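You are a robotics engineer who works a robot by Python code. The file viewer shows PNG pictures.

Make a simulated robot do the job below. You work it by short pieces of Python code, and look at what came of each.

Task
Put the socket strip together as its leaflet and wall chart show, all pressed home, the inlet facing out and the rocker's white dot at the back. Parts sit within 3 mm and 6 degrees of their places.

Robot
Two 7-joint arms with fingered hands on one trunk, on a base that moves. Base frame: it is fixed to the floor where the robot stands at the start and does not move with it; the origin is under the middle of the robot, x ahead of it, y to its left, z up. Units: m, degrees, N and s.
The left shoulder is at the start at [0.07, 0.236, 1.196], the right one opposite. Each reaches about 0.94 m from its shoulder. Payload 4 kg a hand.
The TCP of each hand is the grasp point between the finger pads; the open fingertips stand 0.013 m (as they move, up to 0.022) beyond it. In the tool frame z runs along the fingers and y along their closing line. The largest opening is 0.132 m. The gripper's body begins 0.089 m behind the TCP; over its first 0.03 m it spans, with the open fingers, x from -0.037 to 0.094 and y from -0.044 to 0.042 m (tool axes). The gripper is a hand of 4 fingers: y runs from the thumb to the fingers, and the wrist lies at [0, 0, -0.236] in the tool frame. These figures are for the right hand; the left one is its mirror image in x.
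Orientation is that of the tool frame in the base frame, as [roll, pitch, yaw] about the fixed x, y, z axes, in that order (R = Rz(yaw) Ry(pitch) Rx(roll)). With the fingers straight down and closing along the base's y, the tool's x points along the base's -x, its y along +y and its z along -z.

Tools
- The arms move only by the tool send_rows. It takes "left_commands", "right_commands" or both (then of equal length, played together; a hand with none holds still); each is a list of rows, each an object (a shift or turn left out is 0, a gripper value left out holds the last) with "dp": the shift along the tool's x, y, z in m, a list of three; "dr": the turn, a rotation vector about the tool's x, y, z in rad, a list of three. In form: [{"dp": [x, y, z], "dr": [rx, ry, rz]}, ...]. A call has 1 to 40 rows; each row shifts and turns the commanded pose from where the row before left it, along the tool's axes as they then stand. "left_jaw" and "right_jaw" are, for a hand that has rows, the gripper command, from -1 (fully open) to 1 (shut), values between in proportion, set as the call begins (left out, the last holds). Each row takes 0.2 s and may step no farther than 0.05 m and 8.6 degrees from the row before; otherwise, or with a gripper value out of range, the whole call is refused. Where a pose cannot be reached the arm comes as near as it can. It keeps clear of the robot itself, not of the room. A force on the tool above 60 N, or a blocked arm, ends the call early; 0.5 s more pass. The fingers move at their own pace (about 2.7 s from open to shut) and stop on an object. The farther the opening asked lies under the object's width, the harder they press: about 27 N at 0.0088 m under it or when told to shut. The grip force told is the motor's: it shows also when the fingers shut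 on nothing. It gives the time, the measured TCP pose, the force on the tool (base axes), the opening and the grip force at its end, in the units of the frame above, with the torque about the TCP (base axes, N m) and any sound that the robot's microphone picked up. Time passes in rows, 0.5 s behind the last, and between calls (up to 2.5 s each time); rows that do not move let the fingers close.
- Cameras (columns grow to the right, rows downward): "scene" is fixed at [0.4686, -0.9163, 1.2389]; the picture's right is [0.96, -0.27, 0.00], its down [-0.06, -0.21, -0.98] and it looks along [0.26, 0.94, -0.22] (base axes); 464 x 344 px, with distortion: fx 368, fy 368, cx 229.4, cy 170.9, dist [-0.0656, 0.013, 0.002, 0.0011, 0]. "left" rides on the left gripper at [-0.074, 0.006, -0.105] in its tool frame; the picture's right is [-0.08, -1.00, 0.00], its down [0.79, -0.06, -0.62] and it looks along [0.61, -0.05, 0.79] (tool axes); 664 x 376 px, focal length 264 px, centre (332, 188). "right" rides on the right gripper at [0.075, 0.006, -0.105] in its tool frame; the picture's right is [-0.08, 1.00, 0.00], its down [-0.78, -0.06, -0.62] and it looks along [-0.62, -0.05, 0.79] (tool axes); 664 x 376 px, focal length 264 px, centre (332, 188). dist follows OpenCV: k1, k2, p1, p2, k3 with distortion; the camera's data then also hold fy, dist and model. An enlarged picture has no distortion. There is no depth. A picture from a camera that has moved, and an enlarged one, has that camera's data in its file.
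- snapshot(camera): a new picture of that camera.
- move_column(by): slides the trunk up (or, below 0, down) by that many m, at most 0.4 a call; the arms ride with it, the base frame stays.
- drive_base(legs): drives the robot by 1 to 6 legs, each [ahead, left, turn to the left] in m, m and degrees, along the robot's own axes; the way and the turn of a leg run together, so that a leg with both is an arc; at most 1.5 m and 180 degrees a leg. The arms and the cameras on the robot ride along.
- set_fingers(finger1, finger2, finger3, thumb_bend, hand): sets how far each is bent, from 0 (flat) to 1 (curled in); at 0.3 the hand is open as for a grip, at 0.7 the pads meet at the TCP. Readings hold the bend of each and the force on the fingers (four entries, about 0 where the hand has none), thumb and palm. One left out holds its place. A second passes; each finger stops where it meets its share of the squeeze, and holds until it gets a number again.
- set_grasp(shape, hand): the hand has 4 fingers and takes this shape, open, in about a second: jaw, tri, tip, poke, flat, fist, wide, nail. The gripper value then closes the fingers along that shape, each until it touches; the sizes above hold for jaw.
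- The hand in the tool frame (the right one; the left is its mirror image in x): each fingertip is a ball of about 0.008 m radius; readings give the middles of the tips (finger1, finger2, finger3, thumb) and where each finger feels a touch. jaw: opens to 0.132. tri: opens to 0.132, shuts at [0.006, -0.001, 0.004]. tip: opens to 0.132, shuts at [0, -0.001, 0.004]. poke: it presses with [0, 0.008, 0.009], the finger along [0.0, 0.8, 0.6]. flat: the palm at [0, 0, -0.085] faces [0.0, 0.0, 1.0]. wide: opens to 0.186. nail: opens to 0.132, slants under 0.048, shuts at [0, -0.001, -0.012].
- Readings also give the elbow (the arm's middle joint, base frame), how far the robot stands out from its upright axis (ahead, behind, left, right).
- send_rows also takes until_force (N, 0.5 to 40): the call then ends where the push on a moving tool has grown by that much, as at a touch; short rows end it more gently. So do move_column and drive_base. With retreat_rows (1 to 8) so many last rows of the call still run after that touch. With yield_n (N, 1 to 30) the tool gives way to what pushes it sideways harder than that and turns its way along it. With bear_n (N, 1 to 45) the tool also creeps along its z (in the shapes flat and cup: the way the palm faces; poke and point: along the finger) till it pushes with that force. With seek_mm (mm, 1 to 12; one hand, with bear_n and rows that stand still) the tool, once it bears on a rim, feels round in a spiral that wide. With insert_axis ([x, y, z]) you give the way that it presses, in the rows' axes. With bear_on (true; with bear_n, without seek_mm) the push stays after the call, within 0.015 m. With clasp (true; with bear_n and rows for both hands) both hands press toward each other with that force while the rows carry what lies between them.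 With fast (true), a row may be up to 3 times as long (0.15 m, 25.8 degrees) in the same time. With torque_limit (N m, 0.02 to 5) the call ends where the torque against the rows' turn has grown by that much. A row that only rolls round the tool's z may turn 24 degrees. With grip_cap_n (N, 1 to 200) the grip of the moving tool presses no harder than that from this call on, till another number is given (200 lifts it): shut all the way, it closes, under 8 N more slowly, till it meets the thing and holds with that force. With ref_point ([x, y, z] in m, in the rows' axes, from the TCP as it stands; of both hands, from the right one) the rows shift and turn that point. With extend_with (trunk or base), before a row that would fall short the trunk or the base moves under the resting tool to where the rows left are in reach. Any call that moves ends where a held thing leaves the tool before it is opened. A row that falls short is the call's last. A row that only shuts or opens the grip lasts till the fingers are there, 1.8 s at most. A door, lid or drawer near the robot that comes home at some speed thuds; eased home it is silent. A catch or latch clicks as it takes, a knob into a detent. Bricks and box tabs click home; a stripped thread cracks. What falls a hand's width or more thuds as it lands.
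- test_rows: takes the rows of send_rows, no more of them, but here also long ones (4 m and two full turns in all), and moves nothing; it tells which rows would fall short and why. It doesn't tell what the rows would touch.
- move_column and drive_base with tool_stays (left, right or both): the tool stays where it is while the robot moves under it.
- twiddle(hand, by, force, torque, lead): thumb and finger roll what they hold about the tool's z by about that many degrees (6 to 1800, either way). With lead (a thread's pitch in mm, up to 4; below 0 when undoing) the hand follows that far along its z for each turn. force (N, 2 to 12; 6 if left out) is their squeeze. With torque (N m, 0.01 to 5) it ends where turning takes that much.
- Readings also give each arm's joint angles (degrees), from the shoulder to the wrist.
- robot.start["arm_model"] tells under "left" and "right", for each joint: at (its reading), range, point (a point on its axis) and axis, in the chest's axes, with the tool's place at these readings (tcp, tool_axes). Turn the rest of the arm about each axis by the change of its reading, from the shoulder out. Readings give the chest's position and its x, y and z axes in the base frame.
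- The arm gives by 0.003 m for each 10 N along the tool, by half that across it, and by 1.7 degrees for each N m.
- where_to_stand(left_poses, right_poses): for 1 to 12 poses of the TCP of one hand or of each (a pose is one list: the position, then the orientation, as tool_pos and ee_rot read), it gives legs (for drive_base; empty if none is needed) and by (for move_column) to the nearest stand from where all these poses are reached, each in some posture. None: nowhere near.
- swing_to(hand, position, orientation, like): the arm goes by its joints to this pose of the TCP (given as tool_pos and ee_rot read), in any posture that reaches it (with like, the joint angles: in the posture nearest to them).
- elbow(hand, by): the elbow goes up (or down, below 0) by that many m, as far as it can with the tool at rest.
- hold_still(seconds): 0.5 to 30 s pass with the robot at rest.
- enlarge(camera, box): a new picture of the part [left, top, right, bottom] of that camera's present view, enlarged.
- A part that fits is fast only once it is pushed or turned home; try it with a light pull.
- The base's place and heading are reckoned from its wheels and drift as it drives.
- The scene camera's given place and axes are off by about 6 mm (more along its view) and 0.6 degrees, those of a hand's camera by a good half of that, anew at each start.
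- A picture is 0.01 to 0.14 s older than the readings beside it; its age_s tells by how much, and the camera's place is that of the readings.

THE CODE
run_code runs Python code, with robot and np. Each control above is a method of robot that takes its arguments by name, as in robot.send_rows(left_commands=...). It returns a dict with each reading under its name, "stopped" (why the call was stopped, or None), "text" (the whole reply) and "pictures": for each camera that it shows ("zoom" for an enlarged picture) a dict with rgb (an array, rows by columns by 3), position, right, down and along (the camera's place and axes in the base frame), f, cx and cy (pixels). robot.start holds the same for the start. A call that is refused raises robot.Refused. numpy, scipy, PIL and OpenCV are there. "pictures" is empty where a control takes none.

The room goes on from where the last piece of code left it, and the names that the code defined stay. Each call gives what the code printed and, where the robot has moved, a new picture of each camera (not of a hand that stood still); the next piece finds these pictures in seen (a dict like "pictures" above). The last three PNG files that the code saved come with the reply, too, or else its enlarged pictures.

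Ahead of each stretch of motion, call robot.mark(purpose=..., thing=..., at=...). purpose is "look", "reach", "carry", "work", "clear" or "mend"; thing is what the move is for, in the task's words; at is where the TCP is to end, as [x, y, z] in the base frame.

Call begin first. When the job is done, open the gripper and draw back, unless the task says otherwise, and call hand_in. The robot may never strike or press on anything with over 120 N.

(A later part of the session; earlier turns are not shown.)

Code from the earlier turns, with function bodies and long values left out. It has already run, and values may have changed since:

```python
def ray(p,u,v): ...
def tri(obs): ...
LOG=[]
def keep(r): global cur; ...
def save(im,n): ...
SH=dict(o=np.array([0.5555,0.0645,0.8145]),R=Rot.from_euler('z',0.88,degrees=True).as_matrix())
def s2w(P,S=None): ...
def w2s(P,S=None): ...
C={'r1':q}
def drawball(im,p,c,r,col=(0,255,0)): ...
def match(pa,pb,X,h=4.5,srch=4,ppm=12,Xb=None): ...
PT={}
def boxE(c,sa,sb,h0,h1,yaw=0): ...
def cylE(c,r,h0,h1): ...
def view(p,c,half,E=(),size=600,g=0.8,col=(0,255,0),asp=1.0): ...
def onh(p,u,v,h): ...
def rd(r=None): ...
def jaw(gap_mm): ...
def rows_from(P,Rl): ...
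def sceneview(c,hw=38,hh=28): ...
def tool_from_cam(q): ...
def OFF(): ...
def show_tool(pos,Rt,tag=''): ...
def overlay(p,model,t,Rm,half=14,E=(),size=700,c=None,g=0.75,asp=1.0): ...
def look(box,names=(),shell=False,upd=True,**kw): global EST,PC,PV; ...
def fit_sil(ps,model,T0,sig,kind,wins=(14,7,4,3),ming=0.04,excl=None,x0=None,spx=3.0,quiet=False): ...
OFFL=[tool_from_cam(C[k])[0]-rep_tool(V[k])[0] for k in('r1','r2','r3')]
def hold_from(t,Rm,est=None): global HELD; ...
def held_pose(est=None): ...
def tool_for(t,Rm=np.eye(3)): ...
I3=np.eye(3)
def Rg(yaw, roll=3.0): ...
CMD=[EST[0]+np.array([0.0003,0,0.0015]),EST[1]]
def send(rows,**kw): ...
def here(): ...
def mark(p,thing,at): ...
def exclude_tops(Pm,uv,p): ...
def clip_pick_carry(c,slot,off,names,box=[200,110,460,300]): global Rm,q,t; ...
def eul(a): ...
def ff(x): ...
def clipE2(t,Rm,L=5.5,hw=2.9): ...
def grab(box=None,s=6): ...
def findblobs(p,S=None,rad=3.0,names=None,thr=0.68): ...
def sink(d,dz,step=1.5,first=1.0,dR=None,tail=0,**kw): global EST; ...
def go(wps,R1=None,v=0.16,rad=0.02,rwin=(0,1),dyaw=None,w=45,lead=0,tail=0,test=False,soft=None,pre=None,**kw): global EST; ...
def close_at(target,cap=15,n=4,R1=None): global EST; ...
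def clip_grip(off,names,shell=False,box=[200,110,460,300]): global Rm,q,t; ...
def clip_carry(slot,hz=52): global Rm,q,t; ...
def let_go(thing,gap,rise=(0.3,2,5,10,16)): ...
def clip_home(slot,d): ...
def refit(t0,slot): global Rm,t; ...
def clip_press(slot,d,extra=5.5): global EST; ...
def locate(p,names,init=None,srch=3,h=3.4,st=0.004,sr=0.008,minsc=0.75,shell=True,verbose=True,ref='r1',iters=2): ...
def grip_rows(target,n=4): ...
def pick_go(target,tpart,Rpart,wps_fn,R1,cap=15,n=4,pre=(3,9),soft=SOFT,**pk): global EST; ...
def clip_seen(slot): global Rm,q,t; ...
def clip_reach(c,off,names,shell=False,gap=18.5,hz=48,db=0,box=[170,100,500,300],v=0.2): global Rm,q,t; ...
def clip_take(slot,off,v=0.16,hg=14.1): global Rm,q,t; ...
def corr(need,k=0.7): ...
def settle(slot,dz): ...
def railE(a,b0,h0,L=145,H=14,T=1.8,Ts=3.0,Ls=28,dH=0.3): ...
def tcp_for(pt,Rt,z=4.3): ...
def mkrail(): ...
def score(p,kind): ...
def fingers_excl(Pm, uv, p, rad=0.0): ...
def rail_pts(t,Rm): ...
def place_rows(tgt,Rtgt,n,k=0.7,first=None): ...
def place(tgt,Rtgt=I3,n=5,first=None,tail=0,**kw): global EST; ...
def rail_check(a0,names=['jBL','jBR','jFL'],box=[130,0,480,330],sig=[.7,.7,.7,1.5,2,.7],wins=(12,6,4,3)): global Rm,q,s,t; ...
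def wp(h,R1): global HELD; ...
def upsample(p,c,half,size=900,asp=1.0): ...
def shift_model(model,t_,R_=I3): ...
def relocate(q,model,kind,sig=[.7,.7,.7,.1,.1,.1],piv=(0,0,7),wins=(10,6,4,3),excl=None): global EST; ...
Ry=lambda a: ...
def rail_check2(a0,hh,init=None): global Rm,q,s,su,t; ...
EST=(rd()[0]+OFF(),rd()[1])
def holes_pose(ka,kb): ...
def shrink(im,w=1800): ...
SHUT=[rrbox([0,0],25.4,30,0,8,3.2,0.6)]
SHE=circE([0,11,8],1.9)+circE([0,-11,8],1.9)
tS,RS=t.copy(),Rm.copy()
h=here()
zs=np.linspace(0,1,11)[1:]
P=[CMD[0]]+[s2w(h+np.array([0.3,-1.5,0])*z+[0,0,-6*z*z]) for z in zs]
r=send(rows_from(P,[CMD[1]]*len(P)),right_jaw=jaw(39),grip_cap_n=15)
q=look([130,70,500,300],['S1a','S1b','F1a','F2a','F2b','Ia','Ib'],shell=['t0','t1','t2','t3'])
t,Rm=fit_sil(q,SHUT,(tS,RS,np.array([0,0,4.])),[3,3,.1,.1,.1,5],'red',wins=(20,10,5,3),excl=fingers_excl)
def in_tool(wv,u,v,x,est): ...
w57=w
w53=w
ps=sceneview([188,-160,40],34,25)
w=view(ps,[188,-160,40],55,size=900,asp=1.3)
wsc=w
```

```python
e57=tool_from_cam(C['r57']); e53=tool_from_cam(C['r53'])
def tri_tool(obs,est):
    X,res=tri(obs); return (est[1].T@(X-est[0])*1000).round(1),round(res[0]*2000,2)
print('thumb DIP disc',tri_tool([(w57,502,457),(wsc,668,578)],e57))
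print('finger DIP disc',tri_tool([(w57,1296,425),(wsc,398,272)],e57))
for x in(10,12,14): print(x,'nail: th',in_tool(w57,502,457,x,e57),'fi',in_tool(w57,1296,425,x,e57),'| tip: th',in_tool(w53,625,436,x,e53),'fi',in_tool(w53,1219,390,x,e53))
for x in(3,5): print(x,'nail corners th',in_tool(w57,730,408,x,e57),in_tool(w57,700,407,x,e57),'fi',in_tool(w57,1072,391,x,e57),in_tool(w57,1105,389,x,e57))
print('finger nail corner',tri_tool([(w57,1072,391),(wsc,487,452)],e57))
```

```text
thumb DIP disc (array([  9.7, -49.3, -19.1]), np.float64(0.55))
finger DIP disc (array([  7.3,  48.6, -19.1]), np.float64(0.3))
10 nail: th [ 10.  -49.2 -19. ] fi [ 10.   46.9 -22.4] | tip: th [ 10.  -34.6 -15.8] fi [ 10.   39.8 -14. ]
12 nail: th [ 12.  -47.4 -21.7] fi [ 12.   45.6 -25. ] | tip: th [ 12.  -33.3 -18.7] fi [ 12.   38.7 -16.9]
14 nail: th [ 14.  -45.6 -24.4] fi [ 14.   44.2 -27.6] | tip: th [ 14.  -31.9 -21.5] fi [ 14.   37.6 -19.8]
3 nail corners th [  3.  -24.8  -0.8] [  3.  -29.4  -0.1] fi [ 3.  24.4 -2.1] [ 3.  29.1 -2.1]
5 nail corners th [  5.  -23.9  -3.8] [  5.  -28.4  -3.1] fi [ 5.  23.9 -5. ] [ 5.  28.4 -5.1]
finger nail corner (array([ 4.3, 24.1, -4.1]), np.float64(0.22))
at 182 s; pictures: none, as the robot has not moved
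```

```python
tS,RS=t.copy(),Rm.copy()
def tips_now():
    out=[w2s(EST[0]+EST[1]@np.array(x)).round(1) for x in cur['right_fingertips']]; print('tips f1,f2,f3,th',*out); return out
R1=Rg(181.7,2.6)
mid=np.array([0,-1.3,-12.5])
tg=np.array([tS[0],tS[1]-0.9,6.2+8.0])-(SH['R'].T@R1)@mid; print(tg, w2s(EST[0]), here())
mark('mend','red shutter',tg)
need=tg-w2s(EST[0]); d=corr(need*[1,1,0],0.6); print(need,d)
R1c=R1@EST[1].T@CMD[1]
r=go([here()+d+[0,0,need[2]]],R1c,v=0.08,soft=(3,1),rwin=(0,0.9),right_jaw=jaw(30))
print(r['right_fingertips'],r.get('right_touch'),r['right_bend'])
NM=['S1a','S1b','F1a','F2a','F2b','Ia','Ib']
q=look([130,40,520,280],NM,shell=['t0','t1','t2','t3']); tips_now()
t,Rm=fit_sil(q,SHUT,(tS,RS,np.array([0,0,4.])),[3,3,.1,.1,.1,5],'red',wins=(20,10,5,3),excl=fingers_excl)
w=overlay(q,SHUT,t,Rm,30,E=[(a@Rm.T+t,b@Rm.T+t) for a,b in SHE],size=800,asp=2)
save(w['rgb'],'a.png')
```

```text
[ 189.2368 -159.5368    1.7718] [ 189.223  -157.8911   25.2355] [ 189.7117 -161.5759   25.3988]
[  0.0137  -1.6457 -23.4637] [-0.2795  0.5652 -0.    ]
t 183.3 | F [0.9, -0.5, -0.1] T [0.0, 0.02, -0.02] gap 0.0285 grip 0.0 ff [0.1, 0.0, 0.0, 0.1, 0.0, 0.0] | heard [] | stop None
rep tool(shell) [ 187.65 -158.36    2.51] tilt a,b / yaw [  -2.4     0.   -178.28]
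[[0.0231, 0.1019, -0.0124], [-0.0003, 0.0223, -0.0105], [-0.0235, 0.0979, -0.0084], [0.0, -0.0242, -0.0126]] None [0.01, 0.66, 0.04, 0.5]
loc ['S1a', 'F1a'] dx [ 0.6   0.65 -1.22] [ 0.   -0.08  0.48] res px [0. 0.]
r58 tool(shell) [ 187.91 -157.85    3.8 ] tilt a,b / yaw [  -2.26   -0.04 -177.83]
   off [-3.94  0.31  3.1 ]
tips f1,f2,f3,th [161.  -57.5  20.2] [ 187.4 -136.    15.2] [207.7 -59.5  16. ] [ 188.9 -182.5   15.4]
 fit n 251 med res 0.29 x [ 0.86 -0.23  0.02 -0.01 -0.    0.5   3.92] -> t [ 190.15 -160.73   -1.75] rot [-0.02  0.04  2.23]
at 183 s; pictures: scene, right, a.png
```

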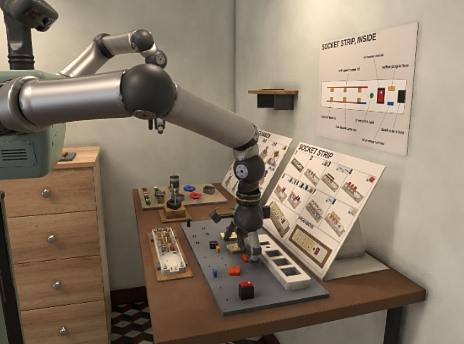

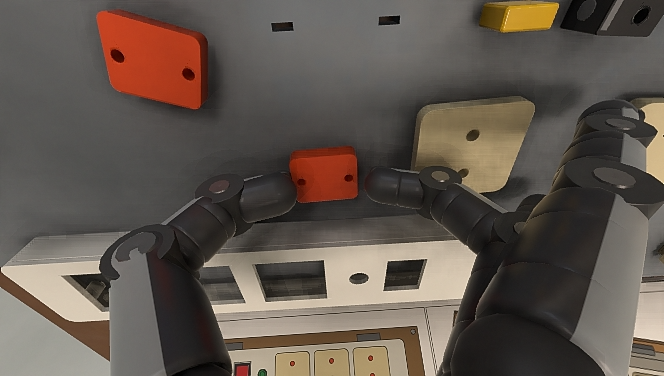

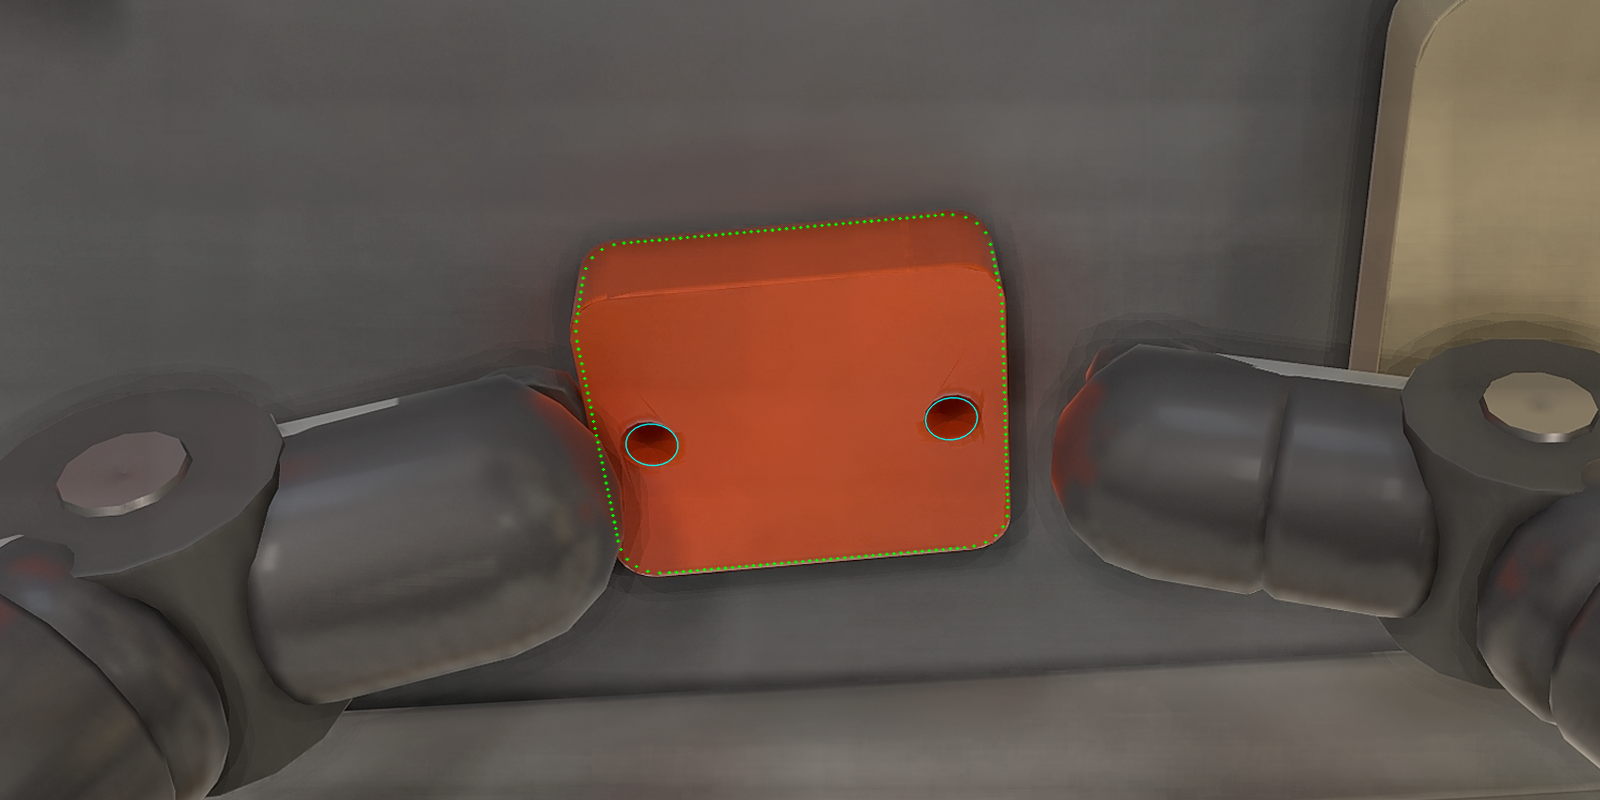

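```python
OFFL[:]=OFFL[:-4]
q=look([80,0,600,230],['S1a','S1b','Ia','Ib'],shell=['t0','t1','t2','t3']); tips_now()
t,Rm=fit_sil(q,SHUT,(tS,RS,np.array([0,0,4.])),[3,3,.1,.1,.1,5],'red',wins=(20,10,5,3),excl=fingers_excl)
w=overlay(q,SHUT,t,Rm,30,E=[(a@Rm.T+t,b@Rm.T+t) for a,b in SHE],size=800,asp=2)
save(w['rgb'],'a.png')
for k in('F1a','F1b'):
    uv,sc=match(C['r1'],q,PT[k],h=3.4,srch=3,Xb=PT[k]); print(k,w2s(PT[k]).round(2),onh(q,*uv,w2s(PT[k])[2]).round(2),sc)
print(here(), w2s(rd()[0]+OFF()))
```

```text
loc ['t2', 't3', 'S1a', 'S1b'] dx [0.03 0.42 0.33] [0.08 0.06 0.  ] res px [0.1 1.1 0.5 0.2]
r59 tool(shell) [ 188.67 -158.91    2.56] tilt a,b / yaw [  -2.44    0.04 -178.29]
   off [-3.17 -0.75  1.87]
tips f1,f2,f3,th [162.6 -58.4  19.3] [ 188.3 -137.1   14. ] [209.2 -60.8  15.1] [ 189.4 -183.6   14.1]
 fit n 253 med res 0.20 x [ 0.74 -1.32  0.01 -0.01  0.   -0.04  2.15] -> t [ 190.03 -161.82   -1.76] rot [-0.02  0.04  1.69]
F1a [169.04 -98.51   9.14] [ 169.68 -100.11    9.14] 0.9153999
F1b [188.01 -98.38   9.18] [188.74 -99.45   9.18] 0.58983564
[ 189.4322 -161.0107    1.9352] [ 187.6802 -158.5429    2.5728]
at 183 s; pictures: a.png
```

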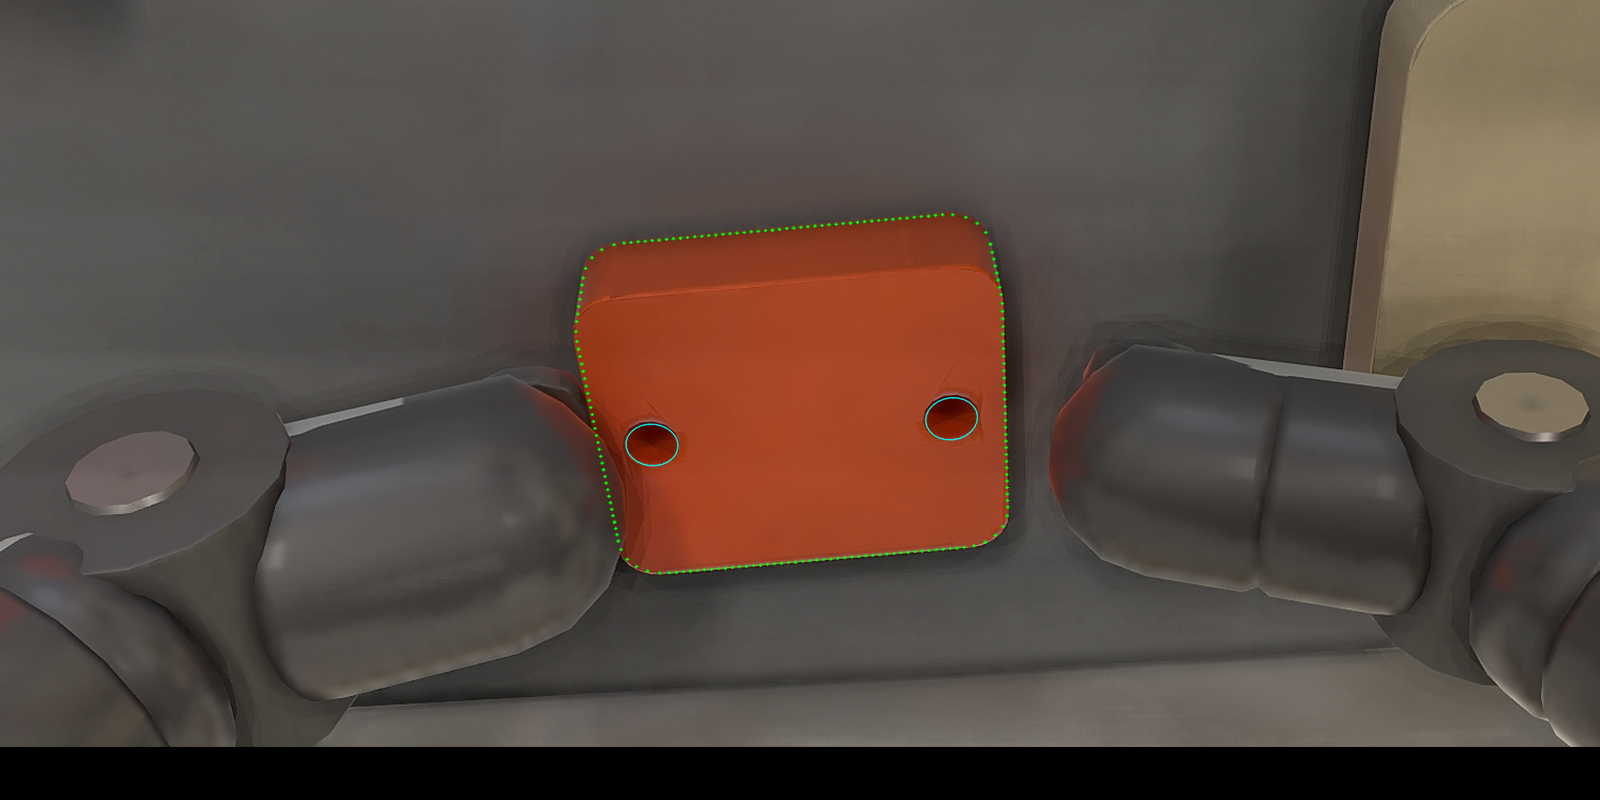

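```python
tS,RS=t.copy(),Rm.copy()
mark('carry','red shutter',[0,50,30])
h=here(); d=np.array([0.8,-1.5,0])
hold_from(tS,RS,(EST[0]+SH['R']@np.array([1.1,-2.2,-2.9])/1000,EST[1]))
zs=[-1.0,-2.0,-2.7,-2.7,-2.7,-2.7,0,5,12,18]
P=[CMD[0]]+[s2w(h+d+[0,0,z]) for z in zs]
r=send(rows_from(P,[CMD[1]]*len(P)),right_jaw=1.0,grip_cap_n=5); print(r['right_fingertips'],r.get('right_touch'),r['right_bend'])
def shE(t,Rm): return [(a@Rm.T+t,b@Rm.T+t) for a,b in SHE]
q=look([130,0,470,230],['S1a','S1b'],shell=['t0','t1','t2','t3']); tips_now()
t0,R0_=held_pose(); t,Rm=fit_sil(q,SHUT,(t0,R0_,np.array([0,0,4.])),[1.5,1.5,1.5,5,5,3],'red',wins=(25,12,5,3),excl=fingers_excl)
w=overlay(q,SHUT,t,Rm,30,E=shE(t,Rm),size=700,asp=2); save(w['rgb'],'a.png')
hold_from(t,Rm)
ps=sceneview(t+[0,0,4],22,16); w=overlay(ps,SHUT,t,Rm,30,size=600,asp=1.4); save(w['rgb'],'b.png')
```

```text
held in tool [-0.24 -0.78  1.39] [-2.46  0.08 -0.02]
t 185.8 | F [-0.6, 0.3, -0.5] T [0.03, 0.04, -0.01] gap 0.022 grip 5.0 ff [0.0, 4.3, 0.1, 0.0, 4.6, 0.0] | heard [] | stop None
[[0.0237, 0.0833, 0.0025], [0.0004, 0.019, -0.01], [-0.0227, 0.0826, 0.0024], [-0.0003, -0.0224, -0.0119]] [None, [0.0, 0.0145, -0.0029], None, [-0.0001, -0.0158, -0.0042]] [0.22, 0.69, 0.22, 0.52]
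loc ['t2', 't3', 'S1a', 'S1b'] dx [0.11 0.12 0.28] [0.04 0.05 0.02] res px [0.2 1.  0.4 0.3]
r60 tool(shell) [ 189.71 -161.76   20.75] tilt a,b / yaw [  -2.48   -0.02 -178.29]
   off [-3.37 -0.56  1.67]
tips f1,f2,f3,th [163.5 -79.2  21.9] [ 188.8 -143.2   31.6] [209.9 -78.5  21.9] [ 190.7 -184.6   31.7]
 fit n 203 med res 0.16 x [-0.14  0.04 -0.48  0.68  1.61  0.02 -0.39] -> t [ 189.72 -162.38   18.86] rot [0.75 1.69 1.73]
held in tool [ 0.01 -0.7   1.87] [-1.73  1.67 -0.05]
at 186 s; pictures: scene, right, a.png, b.png
```

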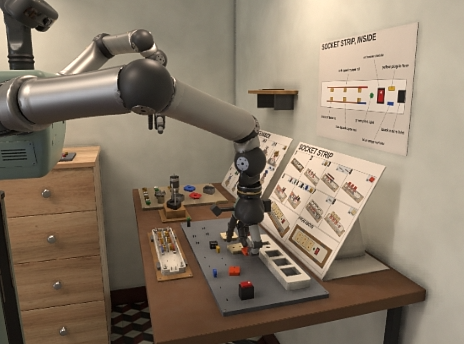

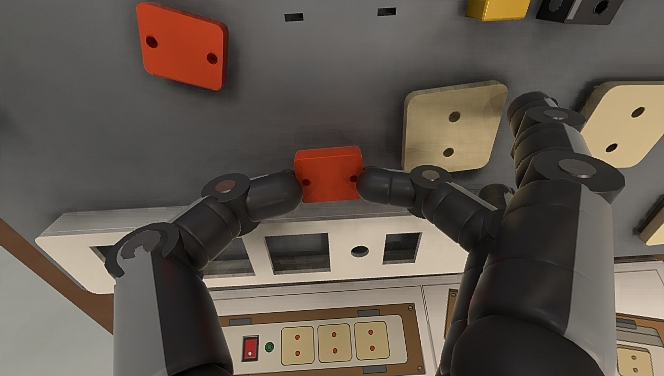

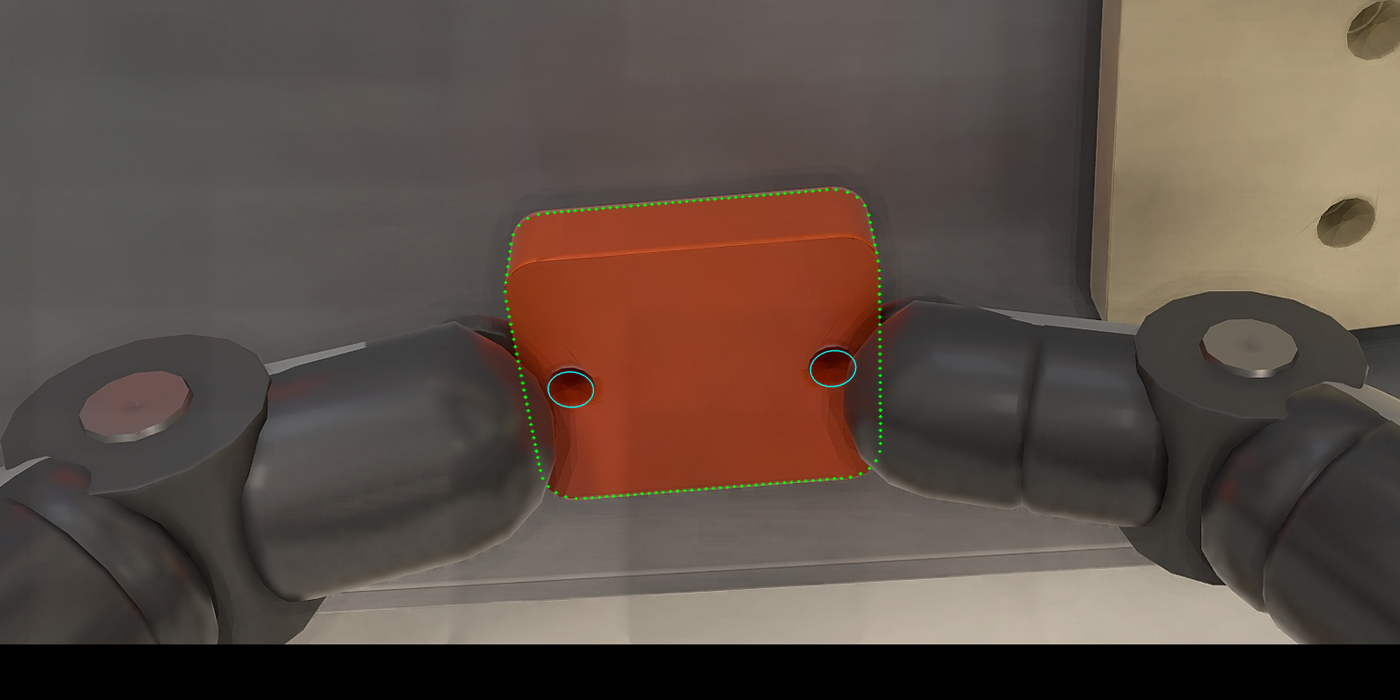

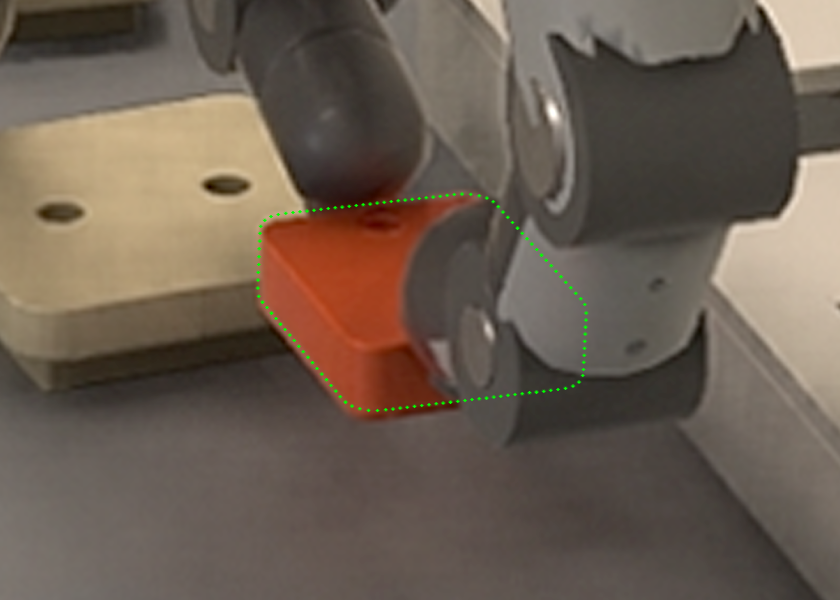

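```python
t,Rm=fit_sil(q,SHUT,(t0,R0_,np.array([0,0,4.])),[1.5,1.5,1.5,3,0.3,3],'red',wins=(25,12,5,3),excl=fingers_excl); hold_from(t,Rm)
tg,R1=tool_for(np.array([0,50,24.]),I3); print(tg); show_tool(s2w(tg),R1)
mark('carry','red shutter',tool_for(np.array([0,50,13.8]),I3)[0])
h=here()
r=go([h+[-8,8,20],[20,30,41],tg],R1,v=0.17,rad=0.03,soft=(5,2.5,1,0.3),rwin=(0.05,0.8)); print(r['right_fingertips'],r.get('right_touch'),r['right_bend'])
PINS=[e for b0 in(50,0,-50) for s in(-11,11) for e in cylE([0,b0+s],1.5,13.8,20)]
q=look([150,40,520,260],[],shell=True); tips_now()
t0,R0_=held_pose(); t,Rm=fit_sil(q,SHUT,(t0,R0_,np.array([0,0,4.])),[.7,.7,.7,2,0.5,2],'red',wins=(12,5,3),excl=fingers_excl)
w=overlay(q,SHUT,t,Rm,36,E=shE(t,Rm)+PINS,size=800,asp=2); save(w['rgb'],'a.png')
ps=sceneview(t+[0,0,0],22,16); w=overlay(ps,SHUT,t,Rm,30,E=PINS,size=600,asp=1.4); save(w['rgb'],'b.png')
```

```text
fit n 203 med res 0.23 x [-0.4   0.03 -0.15  0.48  0.15 -0.17 -2.26] -> t [ 189.56 -162.4    19.18] rot [0.5  0.24 1.53]
held in tool [ 0.16 -0.71  1.54] [-1.98  0.21 -0.19]
[ 0.1562 50.6552 25.5662]
 tool(shell) [ 0.16 50.66 25.57] tilt a,b / yaw [  -1.98    0.22 -179.82]
t 189.5 | F [0.2, -1.0, 1.2] T [-0.03, 0.02, -0.02] gap 0.022 grip 5.0 ff [0.0, 4.2, 0.1, 0.0, 4.3, 0.1] | heard [] | stop None
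rep tool(shell) [-1.37 51.04 25.9 ] tilt a,b / yaw [  -2.1     0.2  -179.88]
[[0.0233, 0.0816, 0.002], [0.0004, 0.019, -0.01], [-0.0222, 0.0823, 0.0016], [-0.0003, -0.0224, -0.0119]] [None, [-0.0003, 0.0154, -0.003], None, [0.0007, -0.015, -0.0039]] [0.22, 0.69, 0.22, 0.52]
no landmarks
r61 tool(shell) [-0.99 51.23 25.89] tilt a,b / yaw [  -2.24    0.19 -179.9 ]
   off [-3.66 -0.59  1.8 ]
tips f1,f2,f3,th [-24.4 132.8  27. ] [-1.5 69.8 36.6] [ 21.1 133.6  27.6] [-0.7 28.4 36.9]
 fit n 202 med res 0.20 x [ 0.02  0.1  -0.07  0.23  0.39  0.09 -2.48] -> t [-1.16 50.7  24.26] rot [0.5  0.42 0.01]
at 190 s; pictures: scene, right, a.png, b.png
```

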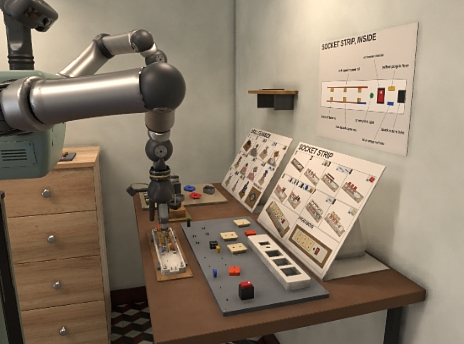

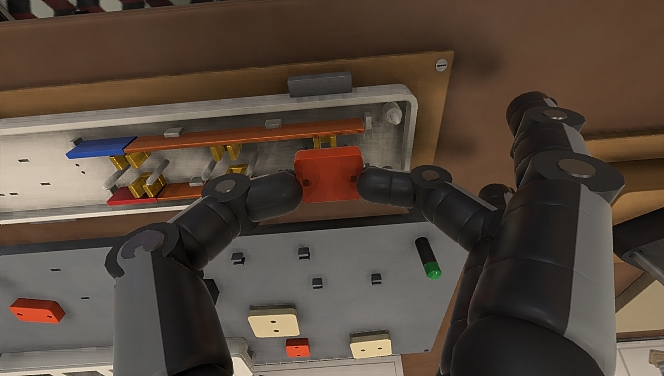

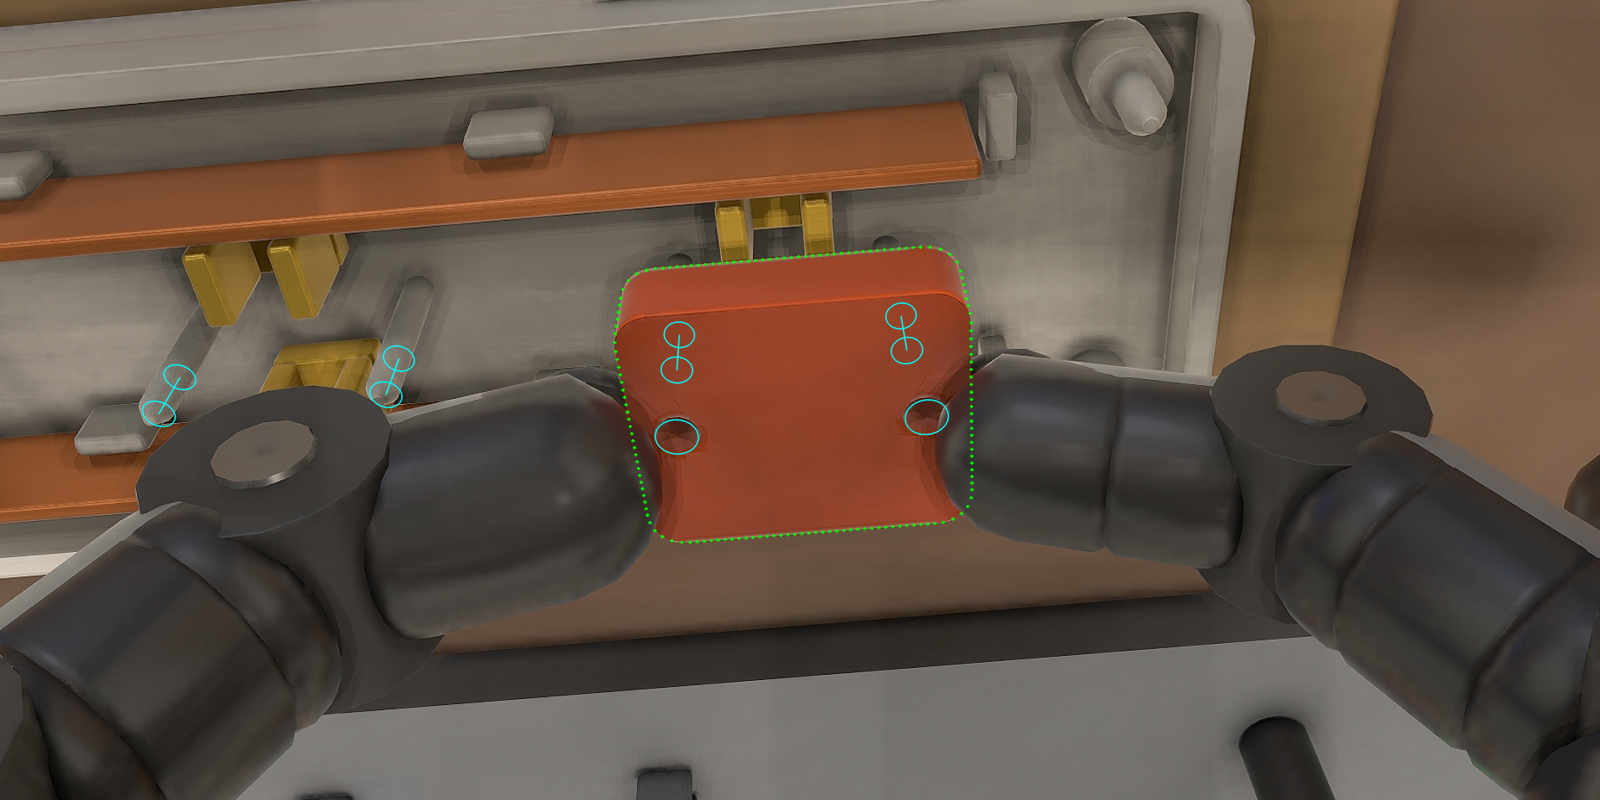

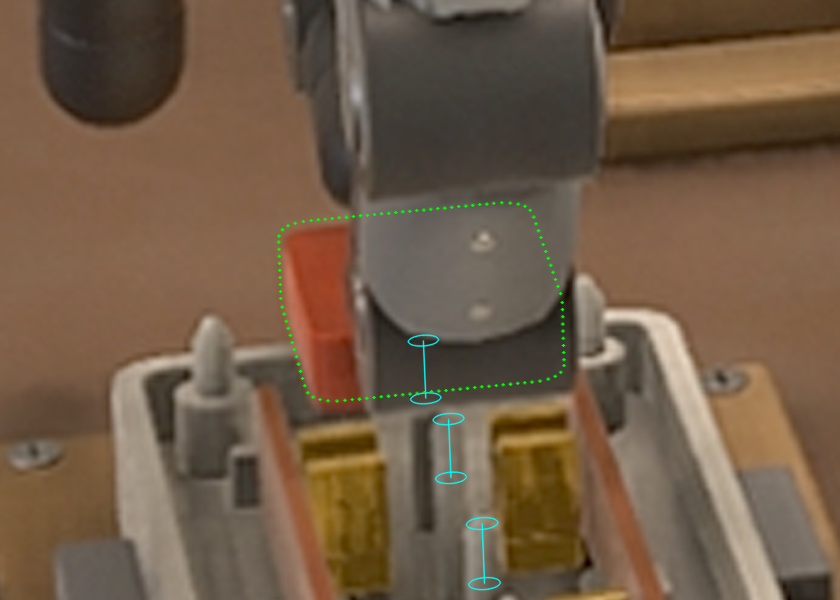

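```python
q=look([0,30,480,376],['jFL','F2a','F2b','F3a','F3b','S3a','S3b','S1a','S1b'],shell=True); tips_now()
t0,R0_=held_pose(); t,Rm=fit_sil(q,SHUT,(t0,R0_,np.array([0,0,4.])),[.7,.7,.7,2,0.5,2],'red',wins=(12,5,3),excl=fingers_excl)
w=overlay(q,SHUT,t,Rm,36,E=shE(t,Rm)+PINS,size=800,asp=2,c=[0,20,20]); save(w['rgb'],'a.png')
ps=sceneview([0,-20,12],24,24)
E=PINS+[e for s in(-1,1) for b0 in(85,) for e in cylE([s*20,b0],3.8,0,9)]+boxE([15.25,-2],1.5,144,0,13.5)+boxE([-15.25,-2],1.5,144,0,13.5)
w=view(ps,[0,-20,12],42,E=E,size=900,asp=1.0,col=(0,255,255)); w2=view(ps,[0,-20,12],42,size=900,asp=1.0); save(np.hstack([w['rgb'],w2['rgb']]),'b.png')
```

```text
loc ['pB', 'pF', 'rB', 'rF', 'f1', 'jFL', 'F2a', 'F2b', 'F3a', 'F3b', 'S3a', 'S3b', 'S1a', 'S1b'] dx [ 0.52 -0.39  0.32] [0.08 0.01 0.07] res px [0.2 0.3 0.3 0.2 0.3 0.1 0.5 0.4 0.4 0.3 0.1 0.1 0.2 0.2]
r62 tool(shell) [-0.92 51.73 25.52] tilt a,b / yaw [  -2.17    0.26 -179.85]
   off [-3.6  -0.09  1.42]
tips f1,f2,f3,th [-24.4 133.3  26.5] [-1.4 70.3 36.2] [ 21.1 134.1  27.1] [-0.6 28.9 36.6]
 fit n 203 med res 0.22 x [-0.    0.11 -0.05  0.18  0.42  0.04 -2.51] -> t [-1.11 51.19 23.91] rot [0.38 0.38 0.01]
at 190 s; pictures: a.png, b.png
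```

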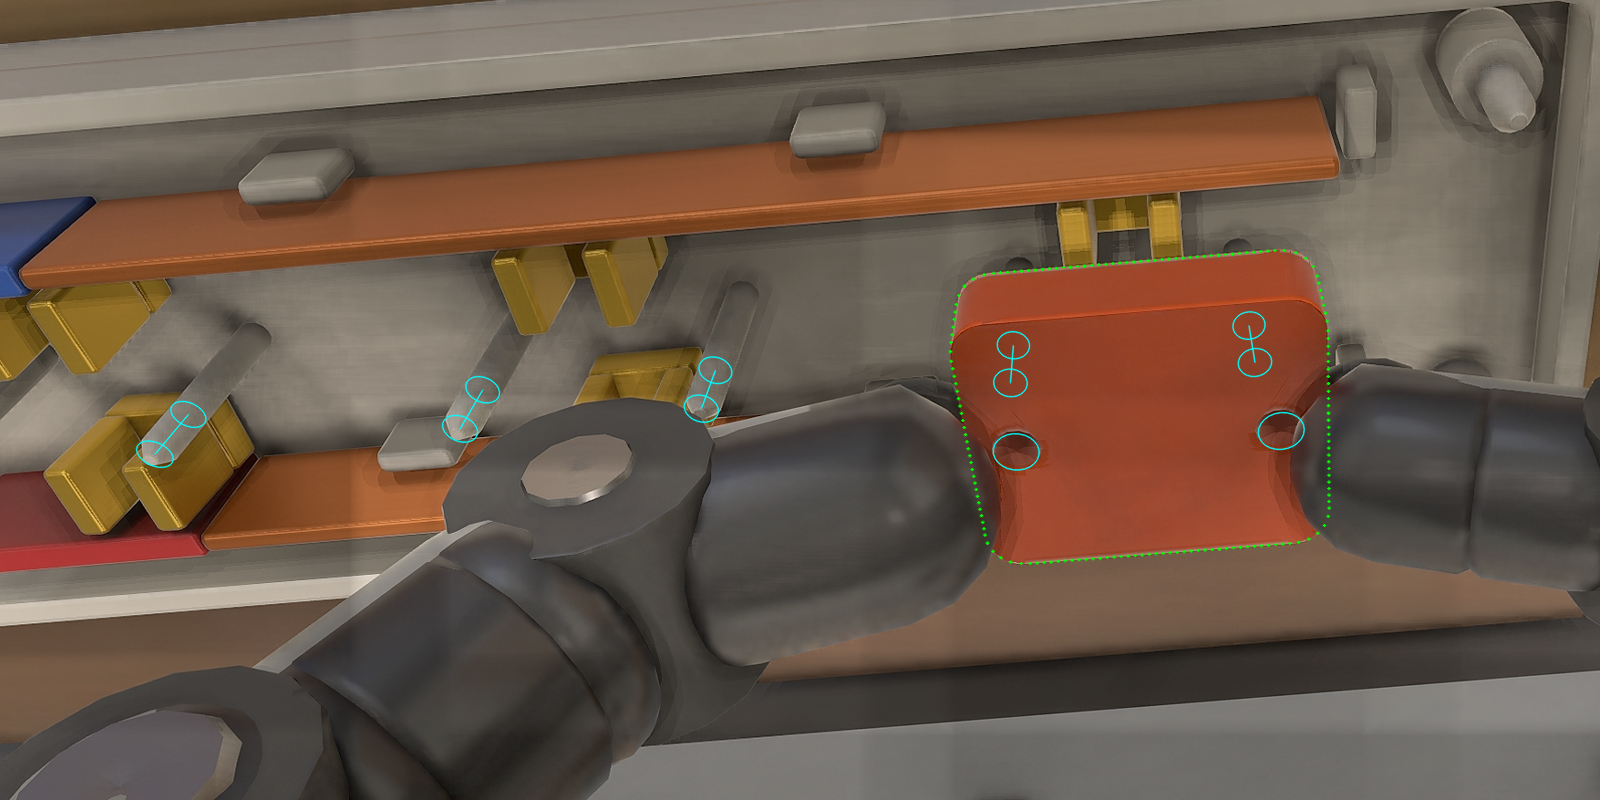

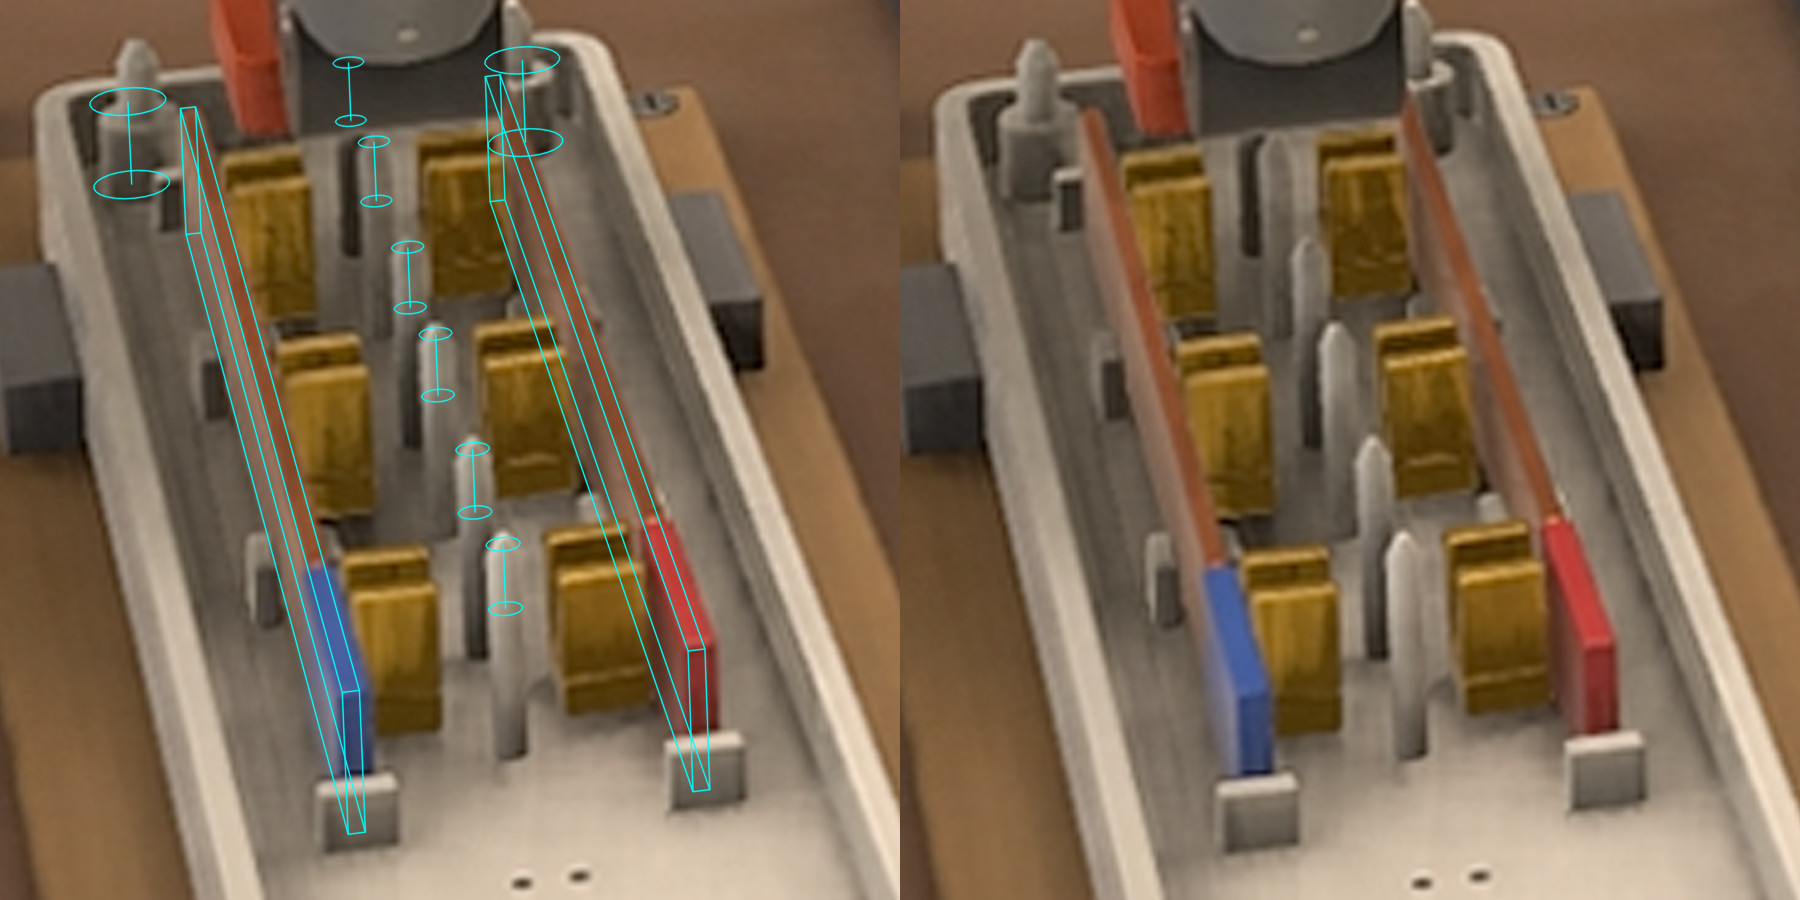

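```python
hold_from(t+[0.4,0,-0.55],Rm)
r=place([0,50,17.0],I3,n=5,first=1.5,until_force=3.0)
print(r.get('right_touch'),r['right_fingertips'])
BOXS=[0,110,470,260]
q=look([0,40,470,230],['jFL'],shell=True); tips_now()
t0,R0_=held_pose(); t,Rm=fit_sil(q,SHUT,(t0,R0_,np.array([0,0,4.])),[.7,.7,.7,2,2,2],'red',wins=(12,5,3),excl=fingers_excl)
w=overlay(q,SHUT,t,Rm,30,E=shE(t,Rm)+PINS,size=700,asp=2); save(w['rgb'],'a.png')
ps=sceneview(t+[0,0,0],20,14); w=overlay(ps,SHUT,t,Rm,26,size=600,asp=1.4); save(w['rgb'],'b.png')
```

```text
held in tool [-0.2  -0.61  2.14] [-1.8   0.63 -0.16]
t 190.7 | F [0.9, -1.5, 1.3] T [-0.01, 0.02, 0.0] gap 0.0219 grip 5.2 ff [0.1, 4.0, 0.1, 0.0, 5.4, 0.1] | heard [] | stop None
[None, [0.0001, 0.0141, -0.0025], None, [0.0, -0.0159, -0.0044]] [[0.0233, 0.0816, 0.002], [0.0004, 0.019, -0.01], [-0.0222, 0.0823, 0.0016], [-0.0003, -0.0224, -0.0119]]
loc ['pB', 'pF', 'rB', 'rF', 'f1', 'jFL'] dx [ 0.8  -0.3   0.51] [0.03 0.   0.02] res px [0.1 0.2 0.2 0.2 0.2 0. ]
r63 tool(shell) [-0.88 51.26 19.11] tilt a,b / yaw [  -1.5     0.42 -179.85]
   off [-3.4   0.28  1.16]
tips f1,f2,f3,th [-24.4 132.8  19.1] [-1.4 70.  29.6] [ 21.1 133.6  19.8] [-0.6 28.6 30.4]
 fit n 203 med res 0.24 x [ 0.05 -0.17  0.02  0.75  0.25  0.25 -0.34] -> t [-0.62 50.59 16.98] rot [0.45 0.47 0.26]
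at 191 s; pictures: scene, right, a.png, b.png
```

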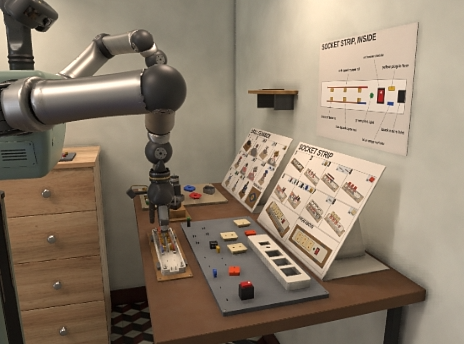

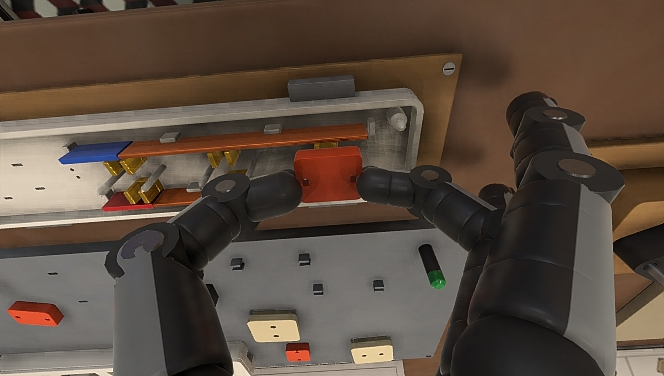

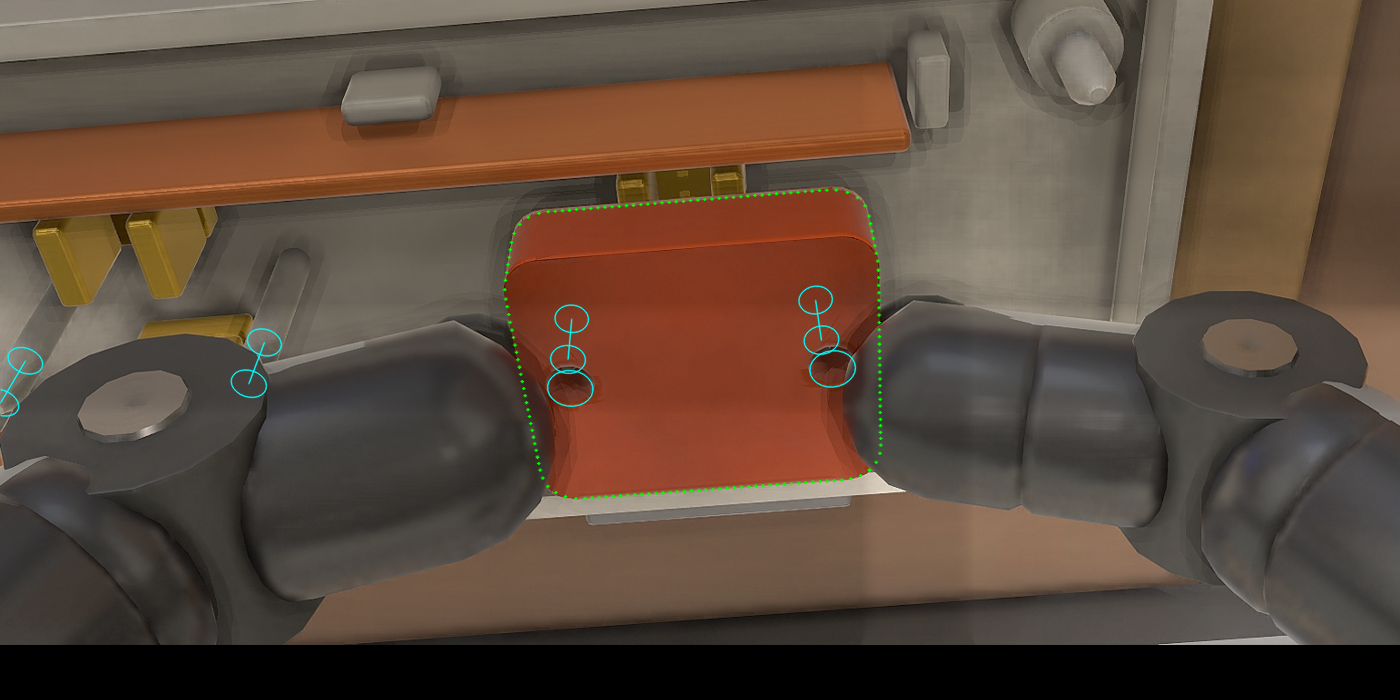

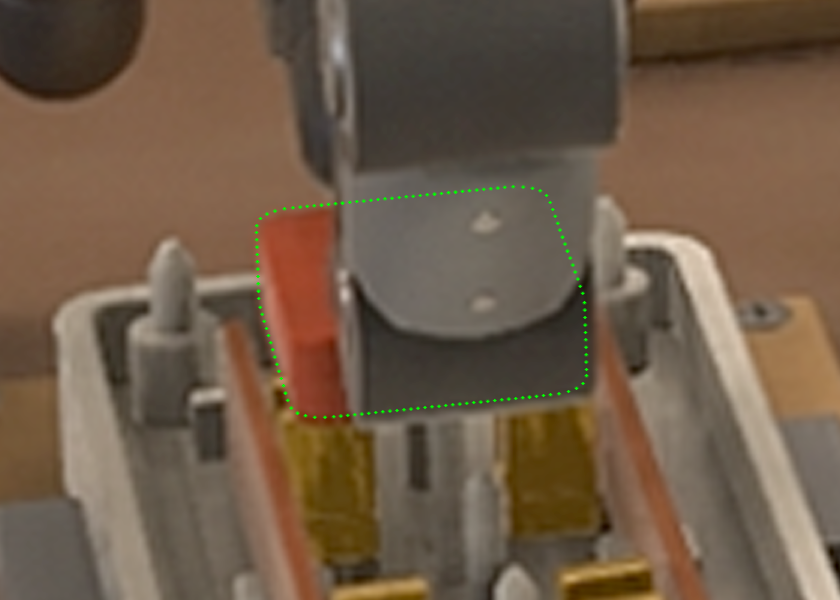

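```python
mark('work','red shutter',here()+[0,0,-3.2])
r=sink([0.2,-0.3,0],6.0,step=1.3,first=1.3,until_force=10); print(r.get('right_touch'),r['right_fingertips'])
def chk_shut(b0,names=['jFL'],box=[0,40,470,230],t0=None):
    global q,t,Rm,ps
    q=look(box,names,shell=True); tips_now()
    t0,R0_=held_pose() if t0 is None else (np.array(t0,float),I3); t,Rm=fit_sil(q,SHUT,(t0,R0_,np.array([0,0,4.])),[.7,.7,1.,2,2,2],'red',wins=(12,5,3),excl=fingers_excl)
    w=overlay(q,SHUT,t,Rm,30,E=shE(t,Rm),size=700,asp=2); save(w['rgb'],'a.png')
    ps=sceneview(t+[0,0,0],20,14); w=overlay(ps,SHUT,np.array([0,b0,13.8]),I3,26,size=600,asp=1.4); save(w['rgb'],'b.png')
chk_shut(50)
```

```text
t 192.0 | F [0.0, -1.1, 6.9] T [0.0, 0.0, -0.01] gap 0.0227 grip 5.0 ff [0.1, 6.6, 0.1, 0.0, 8.2, 0.0] | heard [] | stop None
rep tool(shell) [-0.68 50.65 15.5 ] tilt a,b / yaw [  -1.5     0.6  -179.98]
[None, [-0.0005, 0.014, -0.0047], None, [-0.0001, -0.0153, -0.0049]] [[0.0233, 0.0816, 0.002], [0.001, 0.019, -0.0113], [-0.0222, 0.0823, 0.0016], [-0.0003, -0.0224, -0.0119]]
loc ['pB', 'pF', 'rB', 'rF', 'jFL'] dx [ 0.55  0.05 -1.24] [ 0.07 -0.03  0.04] res px [0.  0.  0.4 0.4 0. ]
r64 tool(shell) [-0.78 51.38 15.97] tilt a,b / yaw [  -1.62    0.51 -179.82]
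   off [-4.04  0.25  2.7 ]
tips f1,f2,f3,th [-24.3 132.9  16.1] [-1.9 70.1 27.8] [ 21.2 133.8  16.9] [-0.5 28.7 27.2]
 fit n 203 med res 0.17 x [ 0.13 -0.38  0.36  0.79  1.11  0.13 -0.41] -> t [-0.5  50.5  14.18] rot [0.62 1.24 0.18]
at 192 s; pictures: scene, right, a.png, b.png
```

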